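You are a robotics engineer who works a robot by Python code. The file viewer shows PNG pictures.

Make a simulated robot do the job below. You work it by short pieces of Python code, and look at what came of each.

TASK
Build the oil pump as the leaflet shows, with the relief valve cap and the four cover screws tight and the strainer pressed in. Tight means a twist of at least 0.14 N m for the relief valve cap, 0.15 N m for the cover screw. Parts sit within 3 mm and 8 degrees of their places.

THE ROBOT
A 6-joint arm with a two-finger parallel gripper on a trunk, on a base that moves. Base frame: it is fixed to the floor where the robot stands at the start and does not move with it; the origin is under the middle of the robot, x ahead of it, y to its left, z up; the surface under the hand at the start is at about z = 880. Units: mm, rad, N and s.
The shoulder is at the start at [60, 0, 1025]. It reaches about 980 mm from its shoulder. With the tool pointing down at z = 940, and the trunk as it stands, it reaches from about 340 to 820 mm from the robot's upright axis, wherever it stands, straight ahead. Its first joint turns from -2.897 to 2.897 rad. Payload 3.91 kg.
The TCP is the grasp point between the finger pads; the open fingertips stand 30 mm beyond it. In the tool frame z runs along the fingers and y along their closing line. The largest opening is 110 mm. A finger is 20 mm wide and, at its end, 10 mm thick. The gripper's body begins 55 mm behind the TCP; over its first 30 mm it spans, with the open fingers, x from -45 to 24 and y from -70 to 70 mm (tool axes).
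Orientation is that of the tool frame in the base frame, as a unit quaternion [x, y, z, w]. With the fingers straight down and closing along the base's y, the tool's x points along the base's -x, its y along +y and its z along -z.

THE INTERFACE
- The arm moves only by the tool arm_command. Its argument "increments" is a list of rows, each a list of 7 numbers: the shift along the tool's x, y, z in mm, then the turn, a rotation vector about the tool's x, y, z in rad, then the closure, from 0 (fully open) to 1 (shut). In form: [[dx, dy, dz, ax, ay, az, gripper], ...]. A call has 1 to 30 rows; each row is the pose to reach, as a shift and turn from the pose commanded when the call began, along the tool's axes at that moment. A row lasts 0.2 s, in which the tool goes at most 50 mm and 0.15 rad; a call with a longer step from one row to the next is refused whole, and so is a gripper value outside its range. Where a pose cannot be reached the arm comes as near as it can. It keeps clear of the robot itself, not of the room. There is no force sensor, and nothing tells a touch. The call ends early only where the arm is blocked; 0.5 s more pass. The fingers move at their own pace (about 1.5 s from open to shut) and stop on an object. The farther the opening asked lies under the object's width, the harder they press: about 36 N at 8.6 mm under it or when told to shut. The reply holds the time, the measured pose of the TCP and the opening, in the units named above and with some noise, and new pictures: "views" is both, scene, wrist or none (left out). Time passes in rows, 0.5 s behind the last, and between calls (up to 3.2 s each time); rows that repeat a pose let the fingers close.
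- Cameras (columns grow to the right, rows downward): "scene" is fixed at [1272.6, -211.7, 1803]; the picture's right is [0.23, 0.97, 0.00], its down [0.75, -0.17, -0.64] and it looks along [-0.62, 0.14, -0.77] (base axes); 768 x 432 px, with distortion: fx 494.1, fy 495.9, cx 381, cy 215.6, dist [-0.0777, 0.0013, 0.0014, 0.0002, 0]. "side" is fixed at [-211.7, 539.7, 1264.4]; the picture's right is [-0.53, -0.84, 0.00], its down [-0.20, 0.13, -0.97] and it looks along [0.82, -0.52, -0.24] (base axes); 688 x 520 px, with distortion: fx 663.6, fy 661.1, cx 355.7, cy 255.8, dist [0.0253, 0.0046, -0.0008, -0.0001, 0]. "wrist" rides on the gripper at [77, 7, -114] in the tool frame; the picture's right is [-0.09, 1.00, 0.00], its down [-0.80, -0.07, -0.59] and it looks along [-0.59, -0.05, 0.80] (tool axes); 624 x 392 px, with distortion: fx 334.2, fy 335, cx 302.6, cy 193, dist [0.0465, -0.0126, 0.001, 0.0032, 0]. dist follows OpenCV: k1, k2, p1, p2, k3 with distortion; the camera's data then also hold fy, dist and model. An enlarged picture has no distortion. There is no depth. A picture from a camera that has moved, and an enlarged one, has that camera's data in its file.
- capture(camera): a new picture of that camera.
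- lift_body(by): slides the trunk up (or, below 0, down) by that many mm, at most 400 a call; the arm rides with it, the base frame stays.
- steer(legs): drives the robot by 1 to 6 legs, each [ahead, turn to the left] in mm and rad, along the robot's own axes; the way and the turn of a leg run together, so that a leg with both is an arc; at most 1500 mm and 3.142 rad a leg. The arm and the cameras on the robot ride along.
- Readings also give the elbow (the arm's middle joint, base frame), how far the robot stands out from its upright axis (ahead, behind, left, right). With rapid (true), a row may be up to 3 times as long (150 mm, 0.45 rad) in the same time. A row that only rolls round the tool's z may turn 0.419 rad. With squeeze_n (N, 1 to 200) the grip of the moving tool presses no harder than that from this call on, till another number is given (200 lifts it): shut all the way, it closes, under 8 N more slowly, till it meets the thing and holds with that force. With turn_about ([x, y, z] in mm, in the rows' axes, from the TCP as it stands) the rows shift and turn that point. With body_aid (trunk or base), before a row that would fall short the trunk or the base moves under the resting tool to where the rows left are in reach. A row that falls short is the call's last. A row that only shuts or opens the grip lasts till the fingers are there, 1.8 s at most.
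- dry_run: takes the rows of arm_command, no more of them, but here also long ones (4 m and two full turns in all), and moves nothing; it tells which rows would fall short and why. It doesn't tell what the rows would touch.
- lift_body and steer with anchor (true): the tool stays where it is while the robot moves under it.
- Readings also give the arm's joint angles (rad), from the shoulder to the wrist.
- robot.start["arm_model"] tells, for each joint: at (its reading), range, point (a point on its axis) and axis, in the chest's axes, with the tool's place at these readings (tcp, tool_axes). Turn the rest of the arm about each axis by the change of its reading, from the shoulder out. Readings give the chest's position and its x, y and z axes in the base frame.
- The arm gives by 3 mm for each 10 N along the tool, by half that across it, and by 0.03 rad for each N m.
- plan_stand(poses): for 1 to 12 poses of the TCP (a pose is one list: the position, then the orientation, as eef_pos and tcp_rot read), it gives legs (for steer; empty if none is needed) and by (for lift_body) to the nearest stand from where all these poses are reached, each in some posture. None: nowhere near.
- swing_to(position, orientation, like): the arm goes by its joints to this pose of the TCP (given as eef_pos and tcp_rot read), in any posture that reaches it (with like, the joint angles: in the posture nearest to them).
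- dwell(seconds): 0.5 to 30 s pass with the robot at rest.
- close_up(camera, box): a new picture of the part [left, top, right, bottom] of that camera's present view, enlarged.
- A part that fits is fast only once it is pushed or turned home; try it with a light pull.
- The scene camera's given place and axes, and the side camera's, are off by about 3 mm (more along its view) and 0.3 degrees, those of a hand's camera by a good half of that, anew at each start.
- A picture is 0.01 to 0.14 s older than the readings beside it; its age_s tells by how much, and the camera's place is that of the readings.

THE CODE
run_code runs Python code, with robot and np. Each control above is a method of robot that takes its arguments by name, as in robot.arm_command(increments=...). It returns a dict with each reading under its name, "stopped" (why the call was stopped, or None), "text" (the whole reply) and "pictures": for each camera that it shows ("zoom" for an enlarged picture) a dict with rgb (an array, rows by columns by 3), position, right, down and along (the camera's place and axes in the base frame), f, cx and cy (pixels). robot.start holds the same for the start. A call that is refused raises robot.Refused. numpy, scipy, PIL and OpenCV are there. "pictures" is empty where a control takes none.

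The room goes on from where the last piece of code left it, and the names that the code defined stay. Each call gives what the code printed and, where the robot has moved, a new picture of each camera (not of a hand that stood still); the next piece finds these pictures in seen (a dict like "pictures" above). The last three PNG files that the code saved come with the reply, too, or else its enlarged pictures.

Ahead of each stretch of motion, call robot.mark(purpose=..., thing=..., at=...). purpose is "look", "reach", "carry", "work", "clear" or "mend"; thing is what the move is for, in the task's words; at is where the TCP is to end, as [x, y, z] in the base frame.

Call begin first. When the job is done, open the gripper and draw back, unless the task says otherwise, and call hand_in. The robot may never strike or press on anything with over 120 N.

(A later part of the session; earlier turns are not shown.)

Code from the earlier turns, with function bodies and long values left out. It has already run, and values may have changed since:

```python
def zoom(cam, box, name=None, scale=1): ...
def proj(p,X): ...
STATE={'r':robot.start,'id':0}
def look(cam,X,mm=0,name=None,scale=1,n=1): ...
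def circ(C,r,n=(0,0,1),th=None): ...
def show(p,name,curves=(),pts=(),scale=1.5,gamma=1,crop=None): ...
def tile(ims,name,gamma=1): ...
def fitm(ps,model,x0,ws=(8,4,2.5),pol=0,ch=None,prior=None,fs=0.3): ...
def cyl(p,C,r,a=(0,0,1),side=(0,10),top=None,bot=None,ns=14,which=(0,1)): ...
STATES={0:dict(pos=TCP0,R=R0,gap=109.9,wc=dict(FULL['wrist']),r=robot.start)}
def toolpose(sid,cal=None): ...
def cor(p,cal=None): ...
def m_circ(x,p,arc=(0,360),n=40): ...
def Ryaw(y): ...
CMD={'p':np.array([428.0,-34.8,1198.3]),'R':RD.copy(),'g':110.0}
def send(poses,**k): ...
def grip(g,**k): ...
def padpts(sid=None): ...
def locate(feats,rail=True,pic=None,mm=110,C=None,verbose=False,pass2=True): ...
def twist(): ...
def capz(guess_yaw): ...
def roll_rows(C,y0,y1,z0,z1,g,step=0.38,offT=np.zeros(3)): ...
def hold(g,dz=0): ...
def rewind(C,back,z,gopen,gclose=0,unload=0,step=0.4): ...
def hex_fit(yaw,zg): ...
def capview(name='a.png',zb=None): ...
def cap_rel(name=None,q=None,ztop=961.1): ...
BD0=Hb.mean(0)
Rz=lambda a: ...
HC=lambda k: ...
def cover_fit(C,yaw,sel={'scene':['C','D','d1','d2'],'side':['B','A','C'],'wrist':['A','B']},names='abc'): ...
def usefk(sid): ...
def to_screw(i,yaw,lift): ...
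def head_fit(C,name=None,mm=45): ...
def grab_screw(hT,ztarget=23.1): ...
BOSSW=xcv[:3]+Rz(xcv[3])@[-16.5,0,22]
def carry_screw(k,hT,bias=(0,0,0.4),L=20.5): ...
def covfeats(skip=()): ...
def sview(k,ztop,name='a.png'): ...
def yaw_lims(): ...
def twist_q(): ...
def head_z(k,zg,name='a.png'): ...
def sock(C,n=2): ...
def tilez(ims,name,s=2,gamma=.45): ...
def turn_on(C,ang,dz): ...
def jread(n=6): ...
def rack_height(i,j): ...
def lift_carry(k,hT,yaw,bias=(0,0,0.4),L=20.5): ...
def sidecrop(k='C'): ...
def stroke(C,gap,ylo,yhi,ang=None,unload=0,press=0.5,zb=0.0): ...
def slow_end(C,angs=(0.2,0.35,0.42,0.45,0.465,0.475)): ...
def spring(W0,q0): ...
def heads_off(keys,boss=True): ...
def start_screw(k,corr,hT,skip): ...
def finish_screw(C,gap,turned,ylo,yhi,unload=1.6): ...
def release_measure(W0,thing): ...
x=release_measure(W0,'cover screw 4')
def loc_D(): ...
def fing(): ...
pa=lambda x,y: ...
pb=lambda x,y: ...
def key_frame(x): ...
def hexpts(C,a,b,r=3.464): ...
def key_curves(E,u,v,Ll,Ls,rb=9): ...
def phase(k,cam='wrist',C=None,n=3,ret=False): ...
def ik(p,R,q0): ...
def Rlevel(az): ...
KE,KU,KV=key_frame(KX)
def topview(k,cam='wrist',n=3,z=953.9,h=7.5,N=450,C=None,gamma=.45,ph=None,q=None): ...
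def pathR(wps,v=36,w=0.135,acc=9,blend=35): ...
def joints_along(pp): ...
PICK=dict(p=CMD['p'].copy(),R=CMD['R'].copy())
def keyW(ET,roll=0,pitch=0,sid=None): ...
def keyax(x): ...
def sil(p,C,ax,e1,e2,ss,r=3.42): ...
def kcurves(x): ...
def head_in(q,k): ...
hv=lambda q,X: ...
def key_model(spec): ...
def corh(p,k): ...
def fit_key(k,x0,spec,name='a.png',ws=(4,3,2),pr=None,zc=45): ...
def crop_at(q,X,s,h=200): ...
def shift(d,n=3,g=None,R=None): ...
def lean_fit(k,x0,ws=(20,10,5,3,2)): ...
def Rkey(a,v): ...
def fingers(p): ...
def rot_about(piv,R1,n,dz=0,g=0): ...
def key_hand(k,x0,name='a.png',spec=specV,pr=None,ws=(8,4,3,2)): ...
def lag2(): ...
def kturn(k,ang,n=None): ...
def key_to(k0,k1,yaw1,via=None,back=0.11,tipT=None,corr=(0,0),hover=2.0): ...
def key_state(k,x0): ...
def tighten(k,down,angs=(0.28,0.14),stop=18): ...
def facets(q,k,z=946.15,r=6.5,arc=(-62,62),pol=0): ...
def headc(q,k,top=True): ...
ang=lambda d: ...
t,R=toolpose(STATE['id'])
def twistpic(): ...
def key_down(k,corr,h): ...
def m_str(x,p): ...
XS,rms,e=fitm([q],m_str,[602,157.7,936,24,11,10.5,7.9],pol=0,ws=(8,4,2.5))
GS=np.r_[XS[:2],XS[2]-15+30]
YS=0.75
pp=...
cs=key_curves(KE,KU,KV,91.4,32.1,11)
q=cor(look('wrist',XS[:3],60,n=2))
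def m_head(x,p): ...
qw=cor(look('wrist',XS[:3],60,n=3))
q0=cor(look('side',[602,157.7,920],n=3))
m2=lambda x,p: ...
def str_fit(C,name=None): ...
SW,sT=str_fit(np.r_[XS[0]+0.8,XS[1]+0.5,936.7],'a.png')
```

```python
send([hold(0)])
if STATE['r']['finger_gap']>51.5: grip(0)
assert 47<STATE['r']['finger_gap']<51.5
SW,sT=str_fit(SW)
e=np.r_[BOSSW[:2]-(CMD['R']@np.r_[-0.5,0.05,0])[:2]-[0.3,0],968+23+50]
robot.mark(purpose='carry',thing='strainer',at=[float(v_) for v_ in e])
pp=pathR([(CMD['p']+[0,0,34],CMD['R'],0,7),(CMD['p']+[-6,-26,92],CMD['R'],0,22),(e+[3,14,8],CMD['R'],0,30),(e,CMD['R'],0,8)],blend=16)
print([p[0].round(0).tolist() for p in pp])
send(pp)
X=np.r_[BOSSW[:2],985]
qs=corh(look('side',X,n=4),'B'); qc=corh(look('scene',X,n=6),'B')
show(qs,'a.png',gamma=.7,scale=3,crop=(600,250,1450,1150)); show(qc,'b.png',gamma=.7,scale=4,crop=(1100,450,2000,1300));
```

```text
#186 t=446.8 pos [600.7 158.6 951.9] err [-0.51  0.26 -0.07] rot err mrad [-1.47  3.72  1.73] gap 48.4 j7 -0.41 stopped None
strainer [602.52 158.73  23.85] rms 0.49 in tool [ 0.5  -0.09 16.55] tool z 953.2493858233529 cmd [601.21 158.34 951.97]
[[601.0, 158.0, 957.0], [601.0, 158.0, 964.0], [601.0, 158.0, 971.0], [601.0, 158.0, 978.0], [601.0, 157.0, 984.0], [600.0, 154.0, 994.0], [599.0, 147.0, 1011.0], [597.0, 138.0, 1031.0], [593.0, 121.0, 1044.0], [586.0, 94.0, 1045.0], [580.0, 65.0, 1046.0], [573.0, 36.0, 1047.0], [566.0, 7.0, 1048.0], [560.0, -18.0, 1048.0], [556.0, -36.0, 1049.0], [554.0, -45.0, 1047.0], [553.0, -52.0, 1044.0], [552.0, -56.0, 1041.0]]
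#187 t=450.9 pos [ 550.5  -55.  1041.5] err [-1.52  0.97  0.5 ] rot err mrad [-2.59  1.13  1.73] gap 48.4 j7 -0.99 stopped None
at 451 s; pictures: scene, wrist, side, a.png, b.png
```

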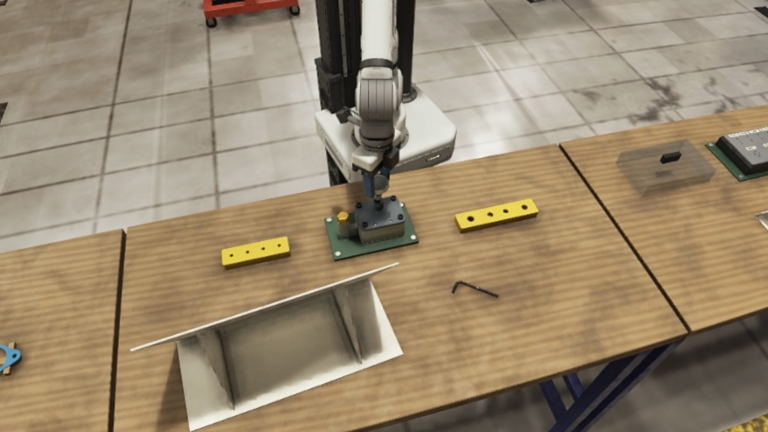

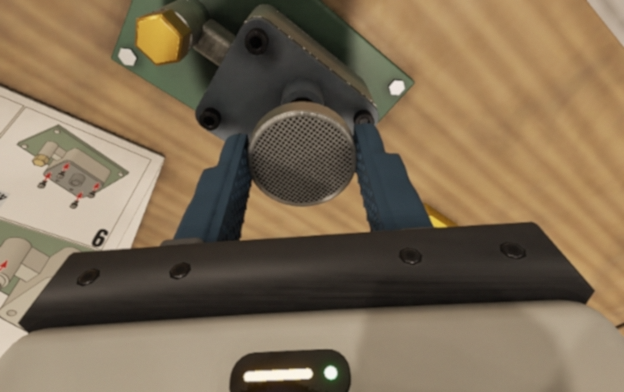

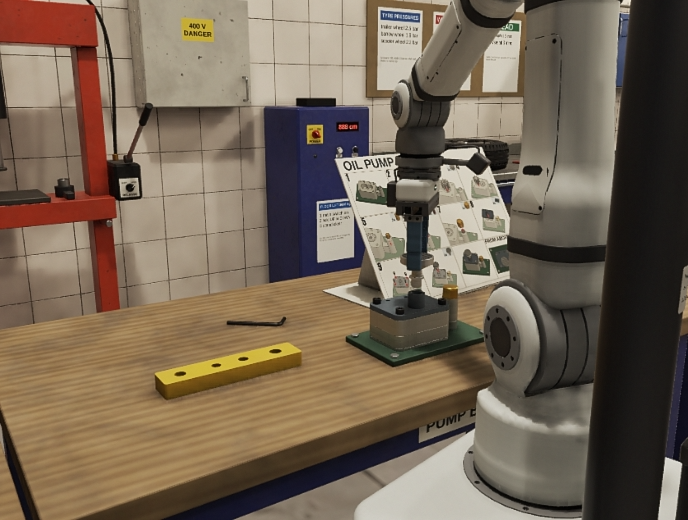

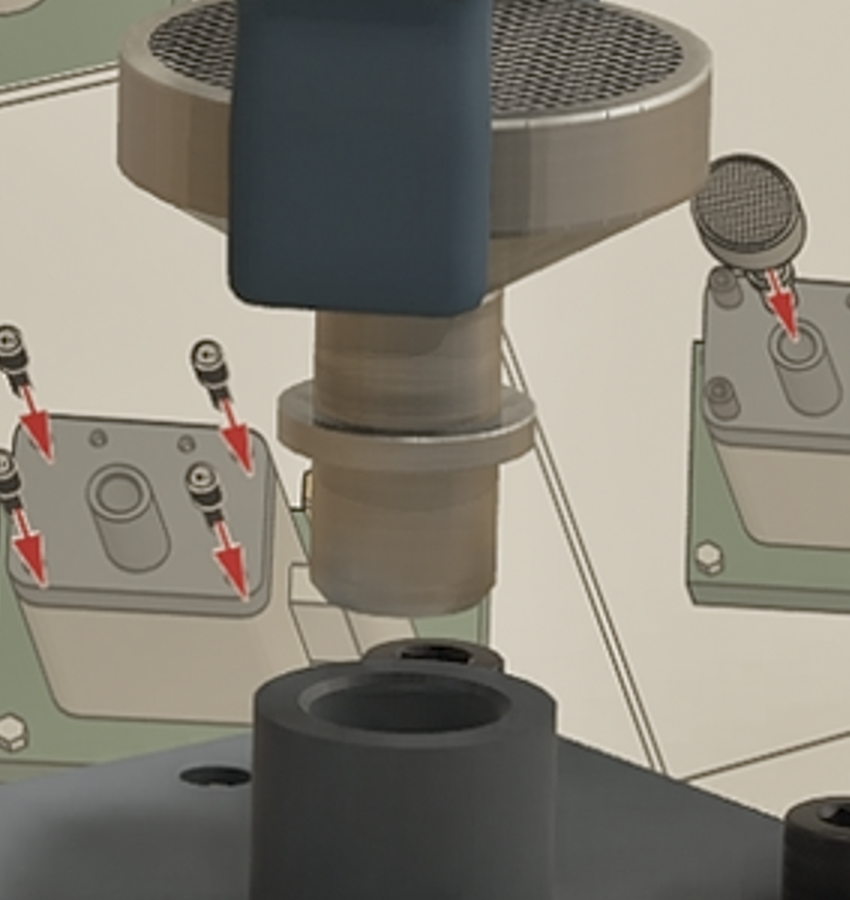

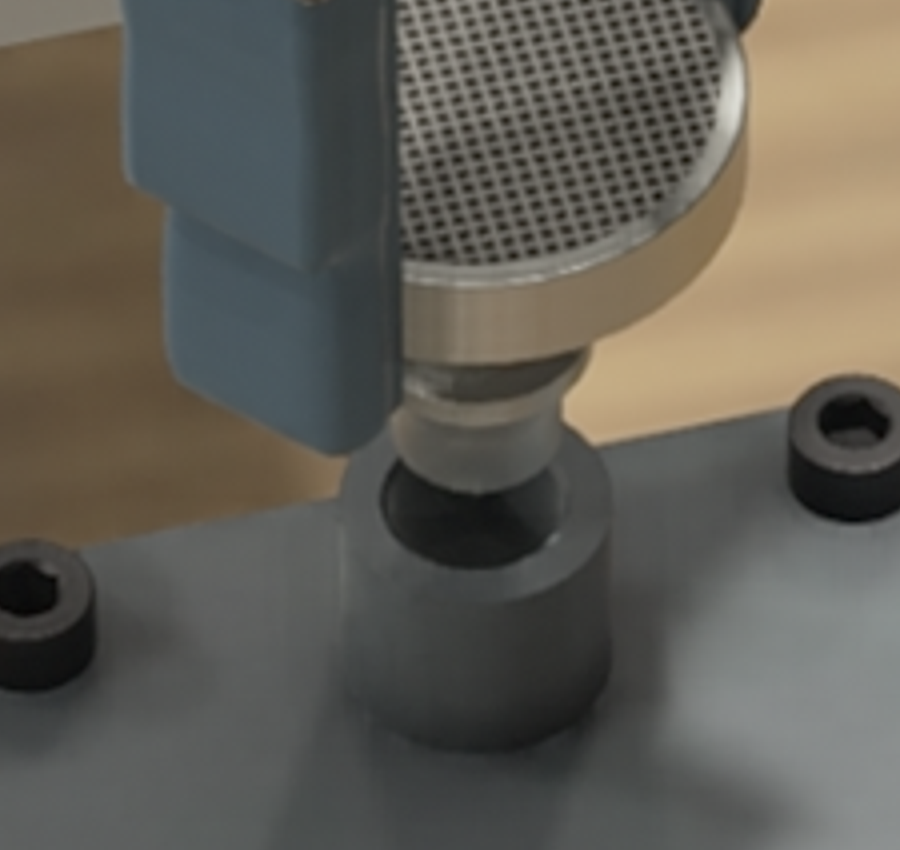

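```python
cat=lambda parts:tuple(np.concatenate([q[i] for q in parts]) for i in range(3))
def m_boss(x,p): return cyl(p,np.r_[x[:2],x[2]],x[3],side=(1,9) if p['cam']=='side' else (2,18),bot=None if p['cam']=='side' else (22,x[3]))
def m_stem(x,p):
    a=np.array([x[3]*1e-3,x[4]*1e-3,1]); a/=np.linalg.norm(a); B=x[:3]
    if p['cam']=='side':
        return cat([cyl(p,B+a*14,7.95,a,side=(4,12.5),bot=(14,7.5)),cyl(p,B+a*17,11,a,side=(0.7,2.3),ns=5),cyl(p,B+a*48.6,25.05,a,side=(2,9),ns=8)])
    return cat([cyl(p,B+a*14,7.95,a,side=(9,12.5),ns=6,which=(1,),bot=(14,7.5)),cyl(p,B+a*48.6,25.05,a,side=None,bot=(10.3,24.95))])
XB,rms,e=fitm([qs,qc],m_boss,[BOSSW[0],BOSSW[1],968,13],pol=0,ws=(4,3,2),prior=lambda x:[(x[2]-968)*10]); print('boss',XB,rms)
XT,rms,e=fitm([qs,qc],m_stem,[BOSSW[0],BOSSW[1],977.3,0,0],pol=0,ws=(5,3,2)); print('stem',XT,rms,'off',XT[:3]-XB[:3])
tile([np.array(show(q,None,pts=np.r_[proj(q,m_stem(XT,q)[0]),proj(q,m_boss(XB,q)[0])],gamma=.7,scale=s,crop=crop_at(q,X,s,430))) for q,s in((qs,3),(qc,4))],'a.png')
locate([],rail=True)
SW,sT=str_fit(XT[:3]+[0,0,48.6]); heads_off(['A','D'],boss=False)
```

```text
boss [552.63 -55.45 967.97  12.55] 0.3765156868741096
stem [552.36 -55.17 977.62  17.56 -12.05] 0.22828745156083544 off [-0.27  0.28  9.65]
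locate  cost 0.0 pos [ 553.84  -55.17 1041.73] pos-cmd [1.82 0.79 0.73] rot-cmd [-2.02  1.83  2.08]
strainer [552.58 -54.54  24.25] rms 0.44 in tool [ 0.45  1.32 15.51] tool z 1041.734401253396 cmd [ 552.02  -55.97 1041.  ]
A [1.6  0.48] rms 0.64
D [1.75 0.46] rms 0.38
at 451 s; pictures: a.png, b.png
```

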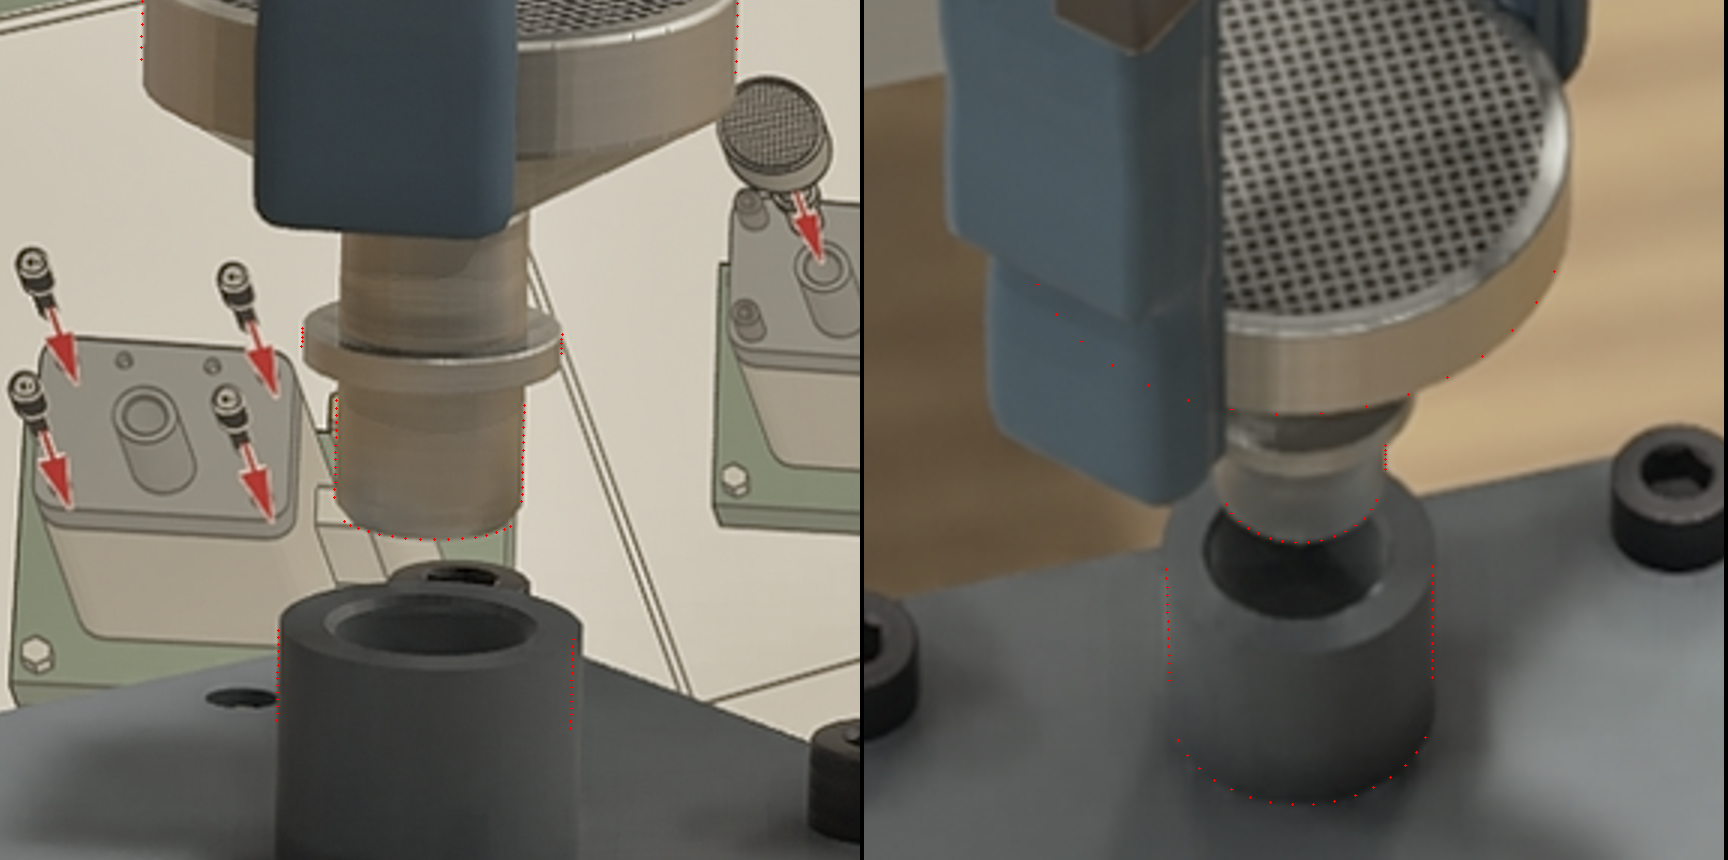

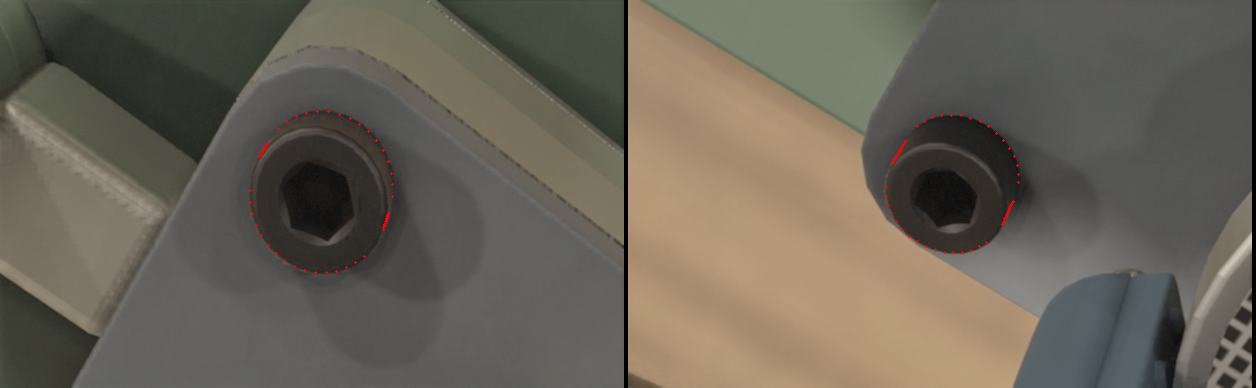

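```python
robot.mark(purpose='work',thing='strainer (press it into the boss)',at=[552.2,-56.2,1014.0])
def str_depth(name='a.png',z0=None):
    X=np.r_[BOSSW[:2],985]; q=corh(look('side',X,n=3),'B')
    m=lambda x,p: cat([cyl(p,np.r_[BOSSW[:2]+x[0]*np.array([0.53,0.84]),x[1]+3],11,side=(0.7,2.3),ns=4,top=None,bot=(3,10.95)),cyl(p,np.r_[BOSSW[:2]+x[2]*np.array([0.53,0.84]),x[1]+34.6],25.05,side=(2,9),ns=8)])
    x,rms,e=fitm([q],m,[0,z0,0],pol=0,ws=(4,3,2)); print('collar over boss %.2f'%(x[1]-968),'side offsets',x[0].round(2),x[2].round(2),'rms %.2f'%rms)
    show(q,name,pts=proj(q,m(x,q)[0]),gamma=.7,scale=3,crop=crop_at(q,X,3,400)); return x[1]
zt0=STATES[STATE['id']]['pos'][2]; zc0=XT[2]+14
send(pathR([(CMD['p']+[0.2,-0.2,-7.5],CMD['R'],0,5),(CMD['p']+[0.2,-0.2,-14.8],CMD['R'],0,2.5)],blend=2))
zc=str_depth(z0=zc0+STATES[STATE['id']]['pos'][2]-zt0); print('give',STATES[STATE['id']]['pos'][2]-CMD['p'][2]-0.7)
```

```text
#188 t=452.3 pos [ 551.9  -55.4 1027.2] err [-0.32  0.77  1.  ] rot err mrad [-1.47  3.72  1.73] gap 48.4 j7 -0.988 stopped None
collar over boss 9.11 side offsets -0.04 -0.09 rms 0.19
give 0.37121173302107313
at 452 s; pictures: scene, wrist, side, a.png
```

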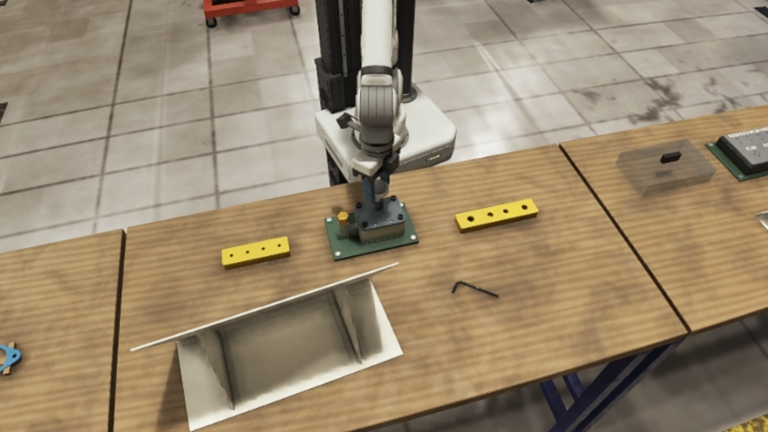

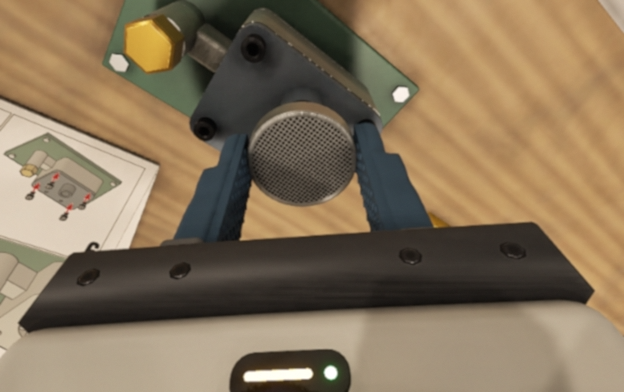

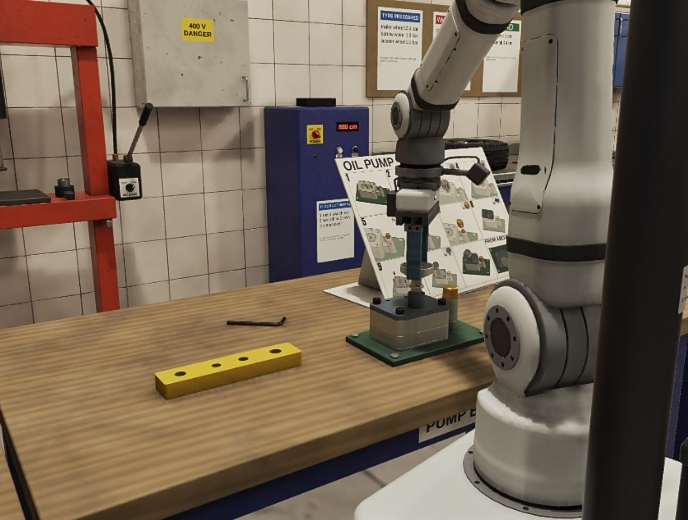

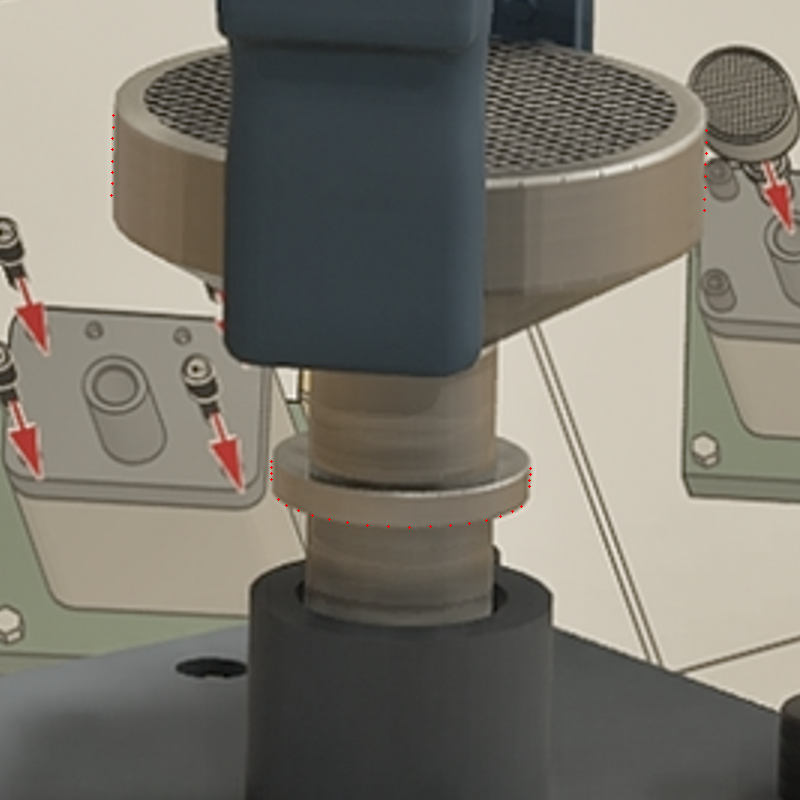

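```python
zt0=STATES[STATE['id']]['pos'][2]; zc0=zc
send(shift([0,0,-16],7))
zc=str_depth(z0=max(968,zc0+STATES[STATE['id']]['pos'][2]-zt0)); print('give',STATES[STATE['id']]['pos'][2]-CMD['p'][2]-0.7,'tool went down',zt0-STATES[STATE['id']]['pos'][2])
```

```text
#189 t=453.9 pos [ 550.9  -56.2 1016.3] err [-1.32 -0.03  6.1 ] rot err mrad [-1.47  3.72  1.73] gap 48.4 j7 -0.99 stopped None
collar over boss -0.03 side offsets -0.32 -0.39 rms 0.25
give 7.4356728423328375 tool went down 8.935538890688235
at 454 s; pictures: scene, wrist, side, a.png
```

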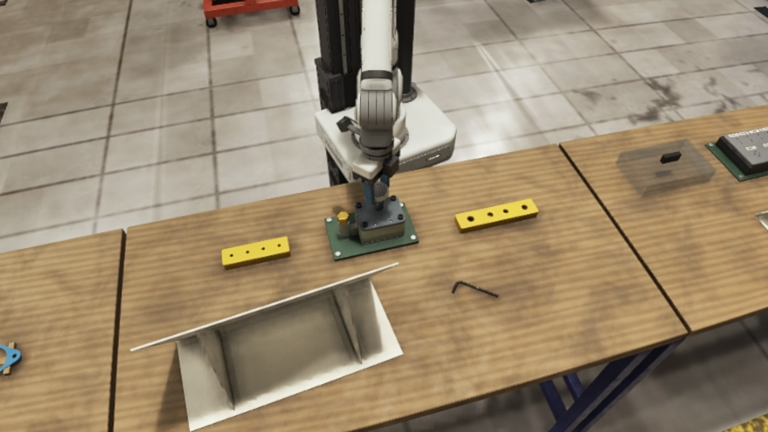

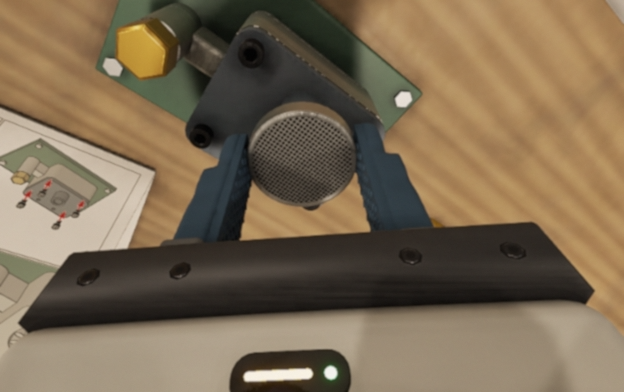

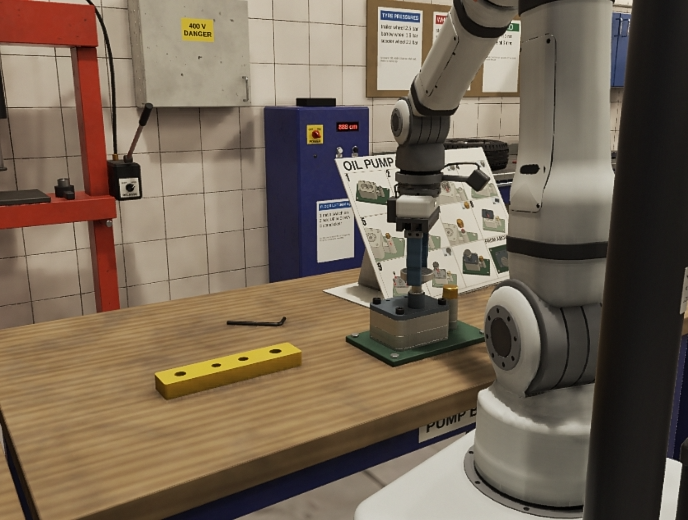

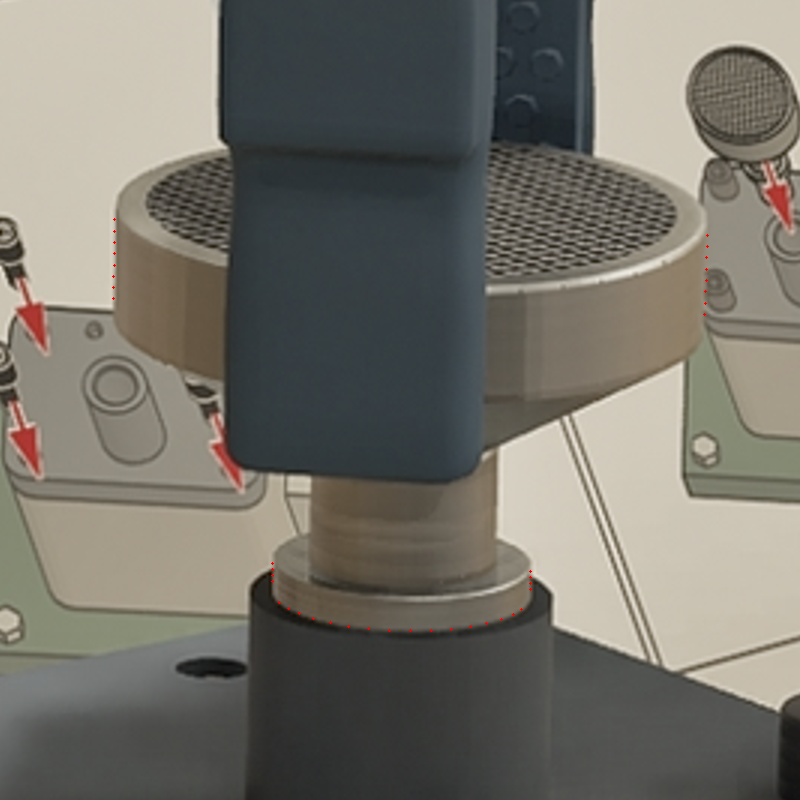

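```python
robot.mark(purpose='work',thing='strainer (light pull to try it)',at=[552.2,-56.2,1019.8])
send(shift([0,0,9.6],4))
zc=str_depth(z0=968.2); print('give',STATES[STATE['id']]['pos'][2]-CMD['p'][2]-0.7)
```

```text
#190 t=454.9 pos [ 551.   -56.2 1016.3] err [-1.22 -0.03 -3.5 ] rot err mrad [-1.46  3.72  3.59] gap 48.4 j7 -0.99 stopped None
collar over boss -0.01 side offsets -0.33 -0.37 rms 0.23
give -2.6434477442343907
at 455 s; pictures: scene, wrist, side, a.png
```

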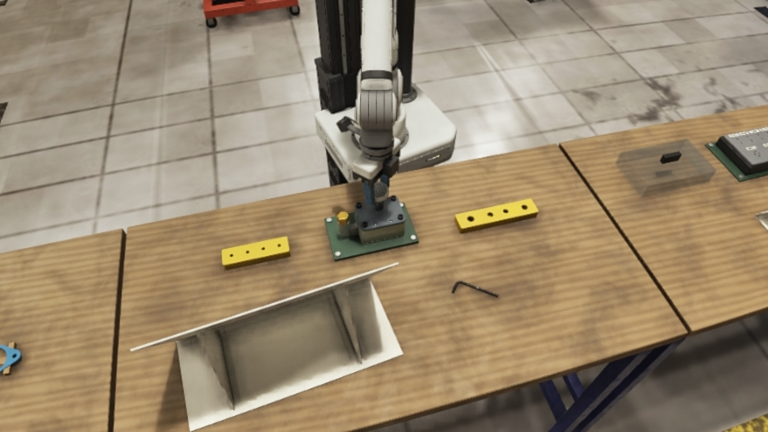

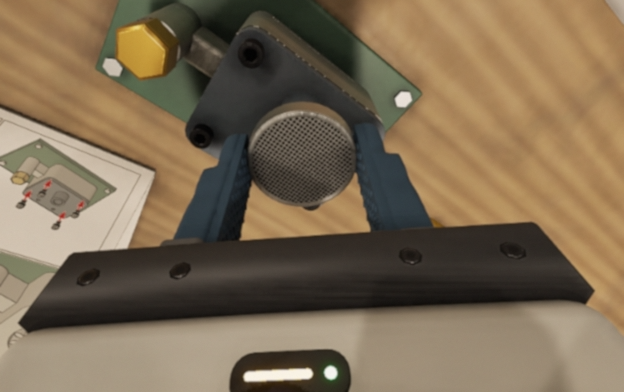

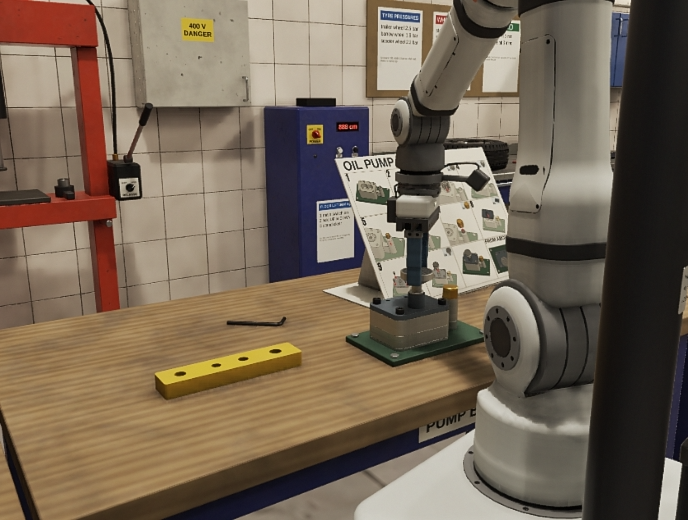

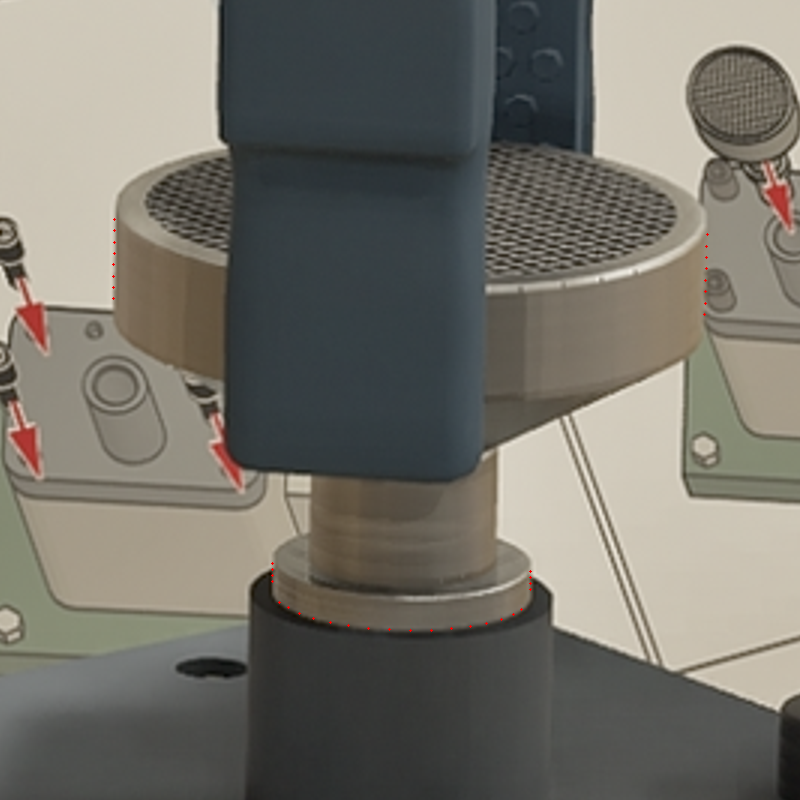

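```python
end=np.array([520.,20.,1150.])
robot.mark(purpose='clear',thing='strainer',at=[float(v_) for v_ in end])
send([hold(0,-2.4),hold(72,-2.4)])
if STATE['r']['finger_gap']<60: grip(72)
send(pathR([(CMD['p']+[0,0,62],CMD['R'],76,18),(end,CMD['R'],80,28)],blend=25))
X=np.r_[BD0[:2]+[0,-20],955]
show(cor(look('side',X,n=3)),'a.png',gamma=.7); show(cor(look('scene',X,n=3)),'b.png',gamma=.7)
zc=str_depth('c.png',z0=968)
```

```text
#191 t=455.8 pos [ 552.5  -55.8 1017.5] err [0.28 0.37 0.1 ] rot err mrad [-1.46  3.72  3.59] gap 72.3 j7 -0.99 stopped None
#192 t=458.3 pos [ 519.4   21.2 1149.5] err [-0.6  1.2 -0.5] rot err mrad [-7.44 -2.93  3.59] gap 79.4 j7 -0.761 stopped None
collar over boss -0.02 side offsets -0.33 -0.39 rms 0.25
at 458 s; pictures: scene, wrist, side, a.png, b.png, c.png
```

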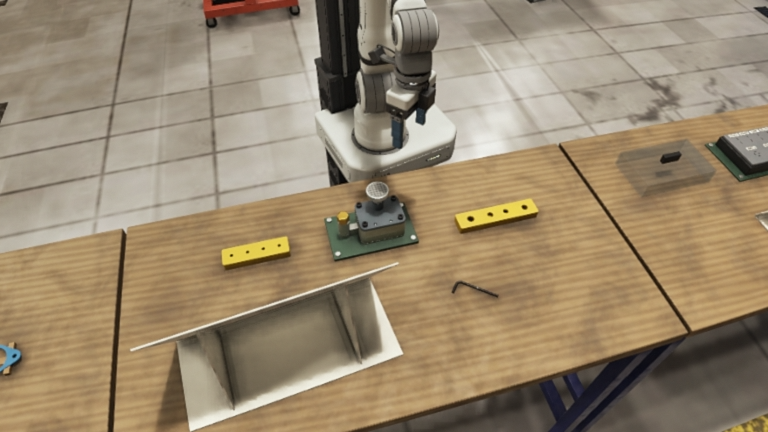

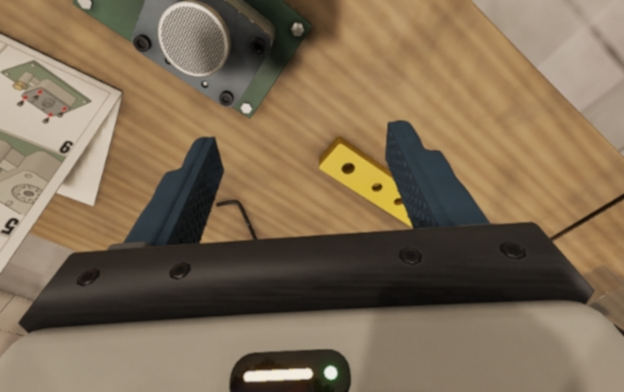

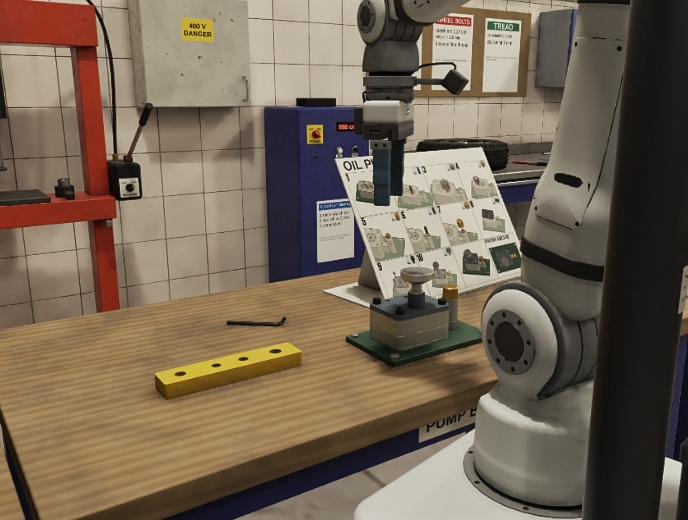

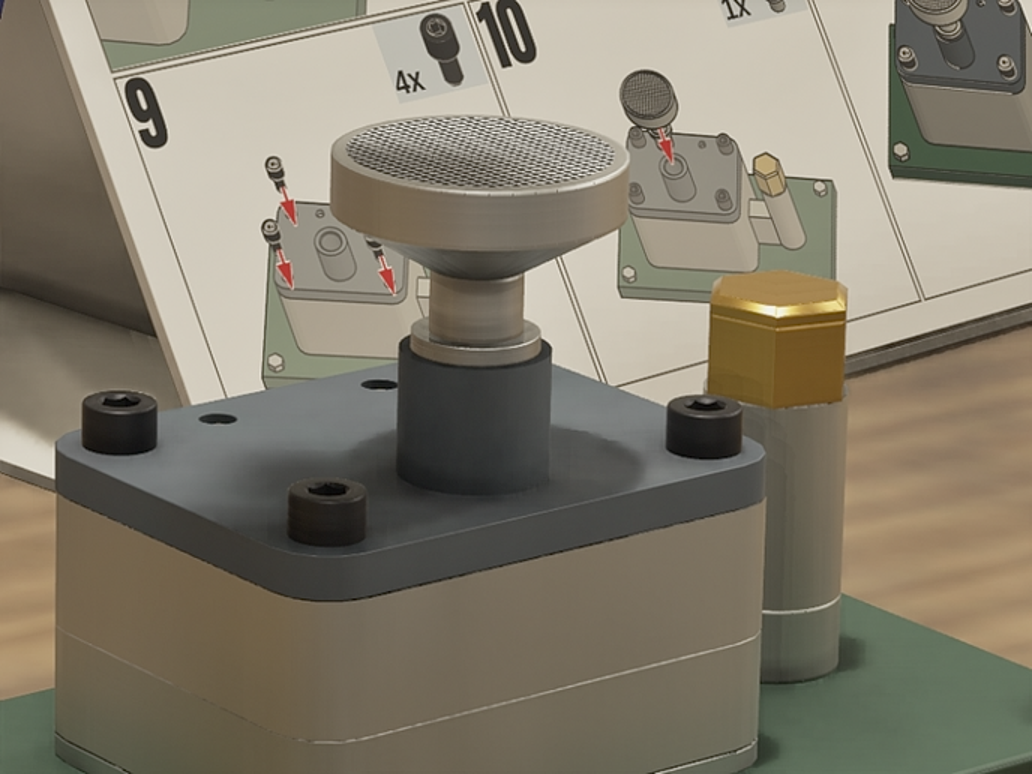

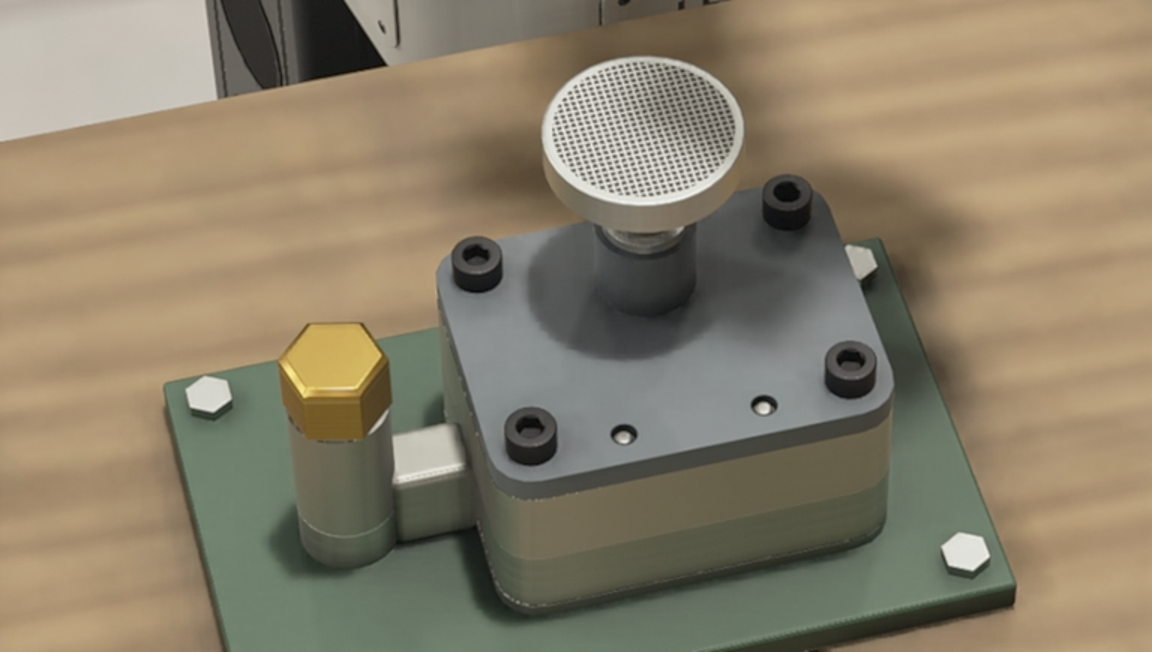

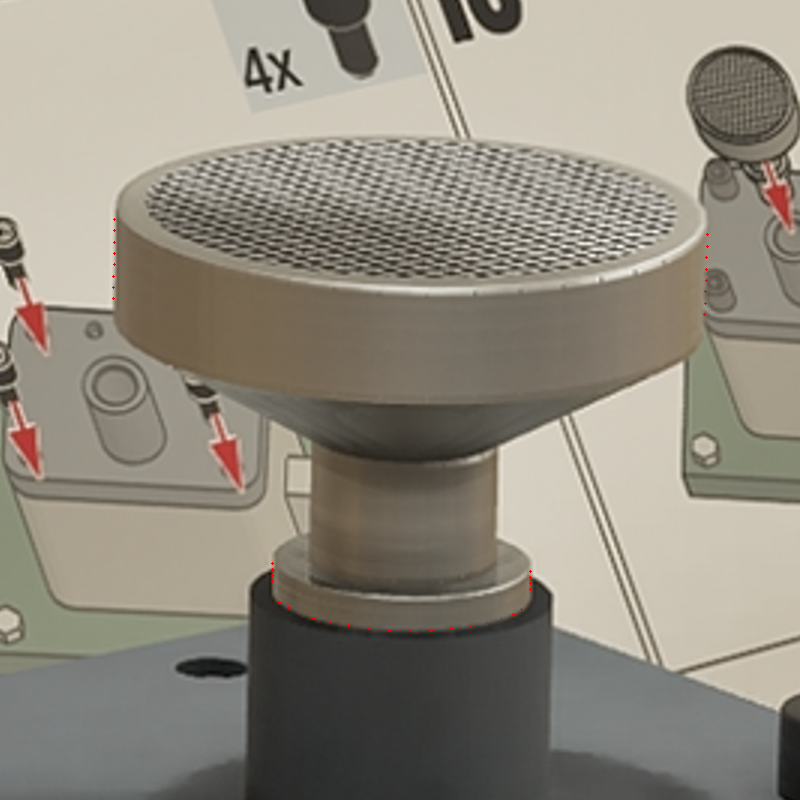

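```python
tile([topview(k,'scene',8,gamma=.8,N=380) for k in 'ABCD'],'a.png')
show(zoom('side',[440,225,535,297]),'b.png',scale=1.5);
```

```text
at 458 s; pictures: a.png, b.png
```

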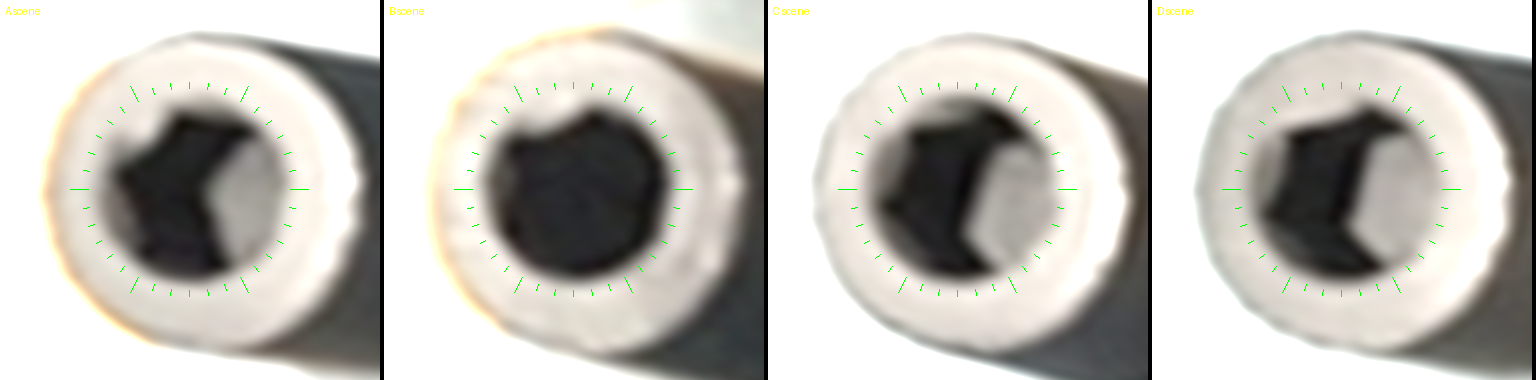

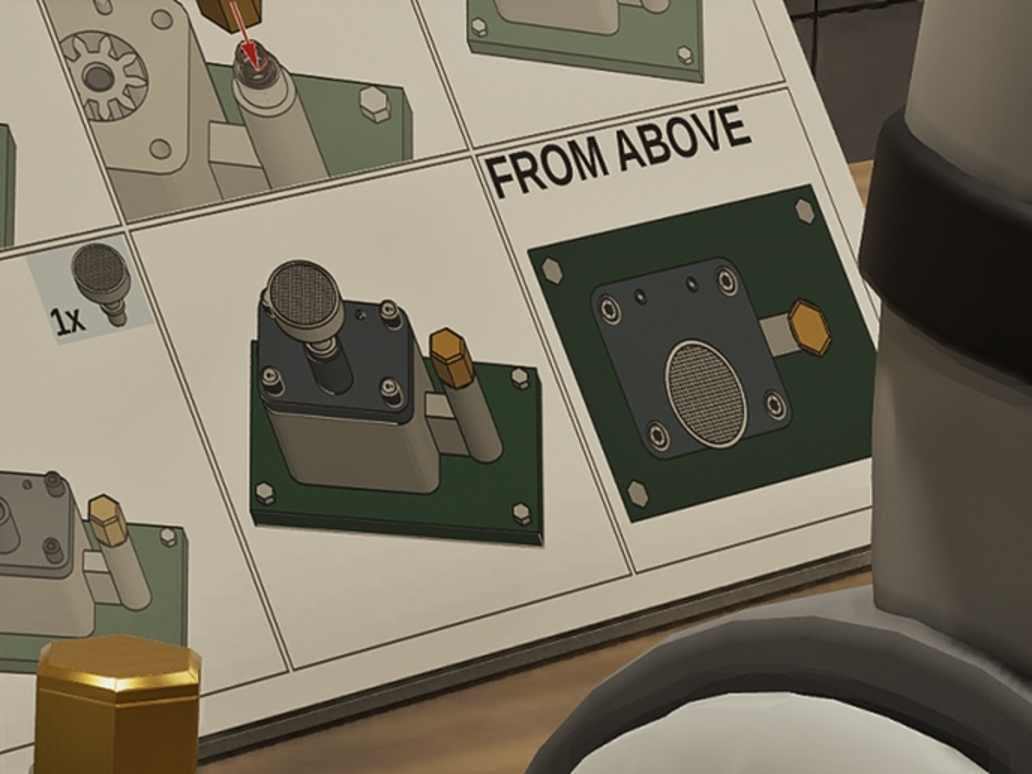

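Request:
hand_in()

```text
Handed in.
```

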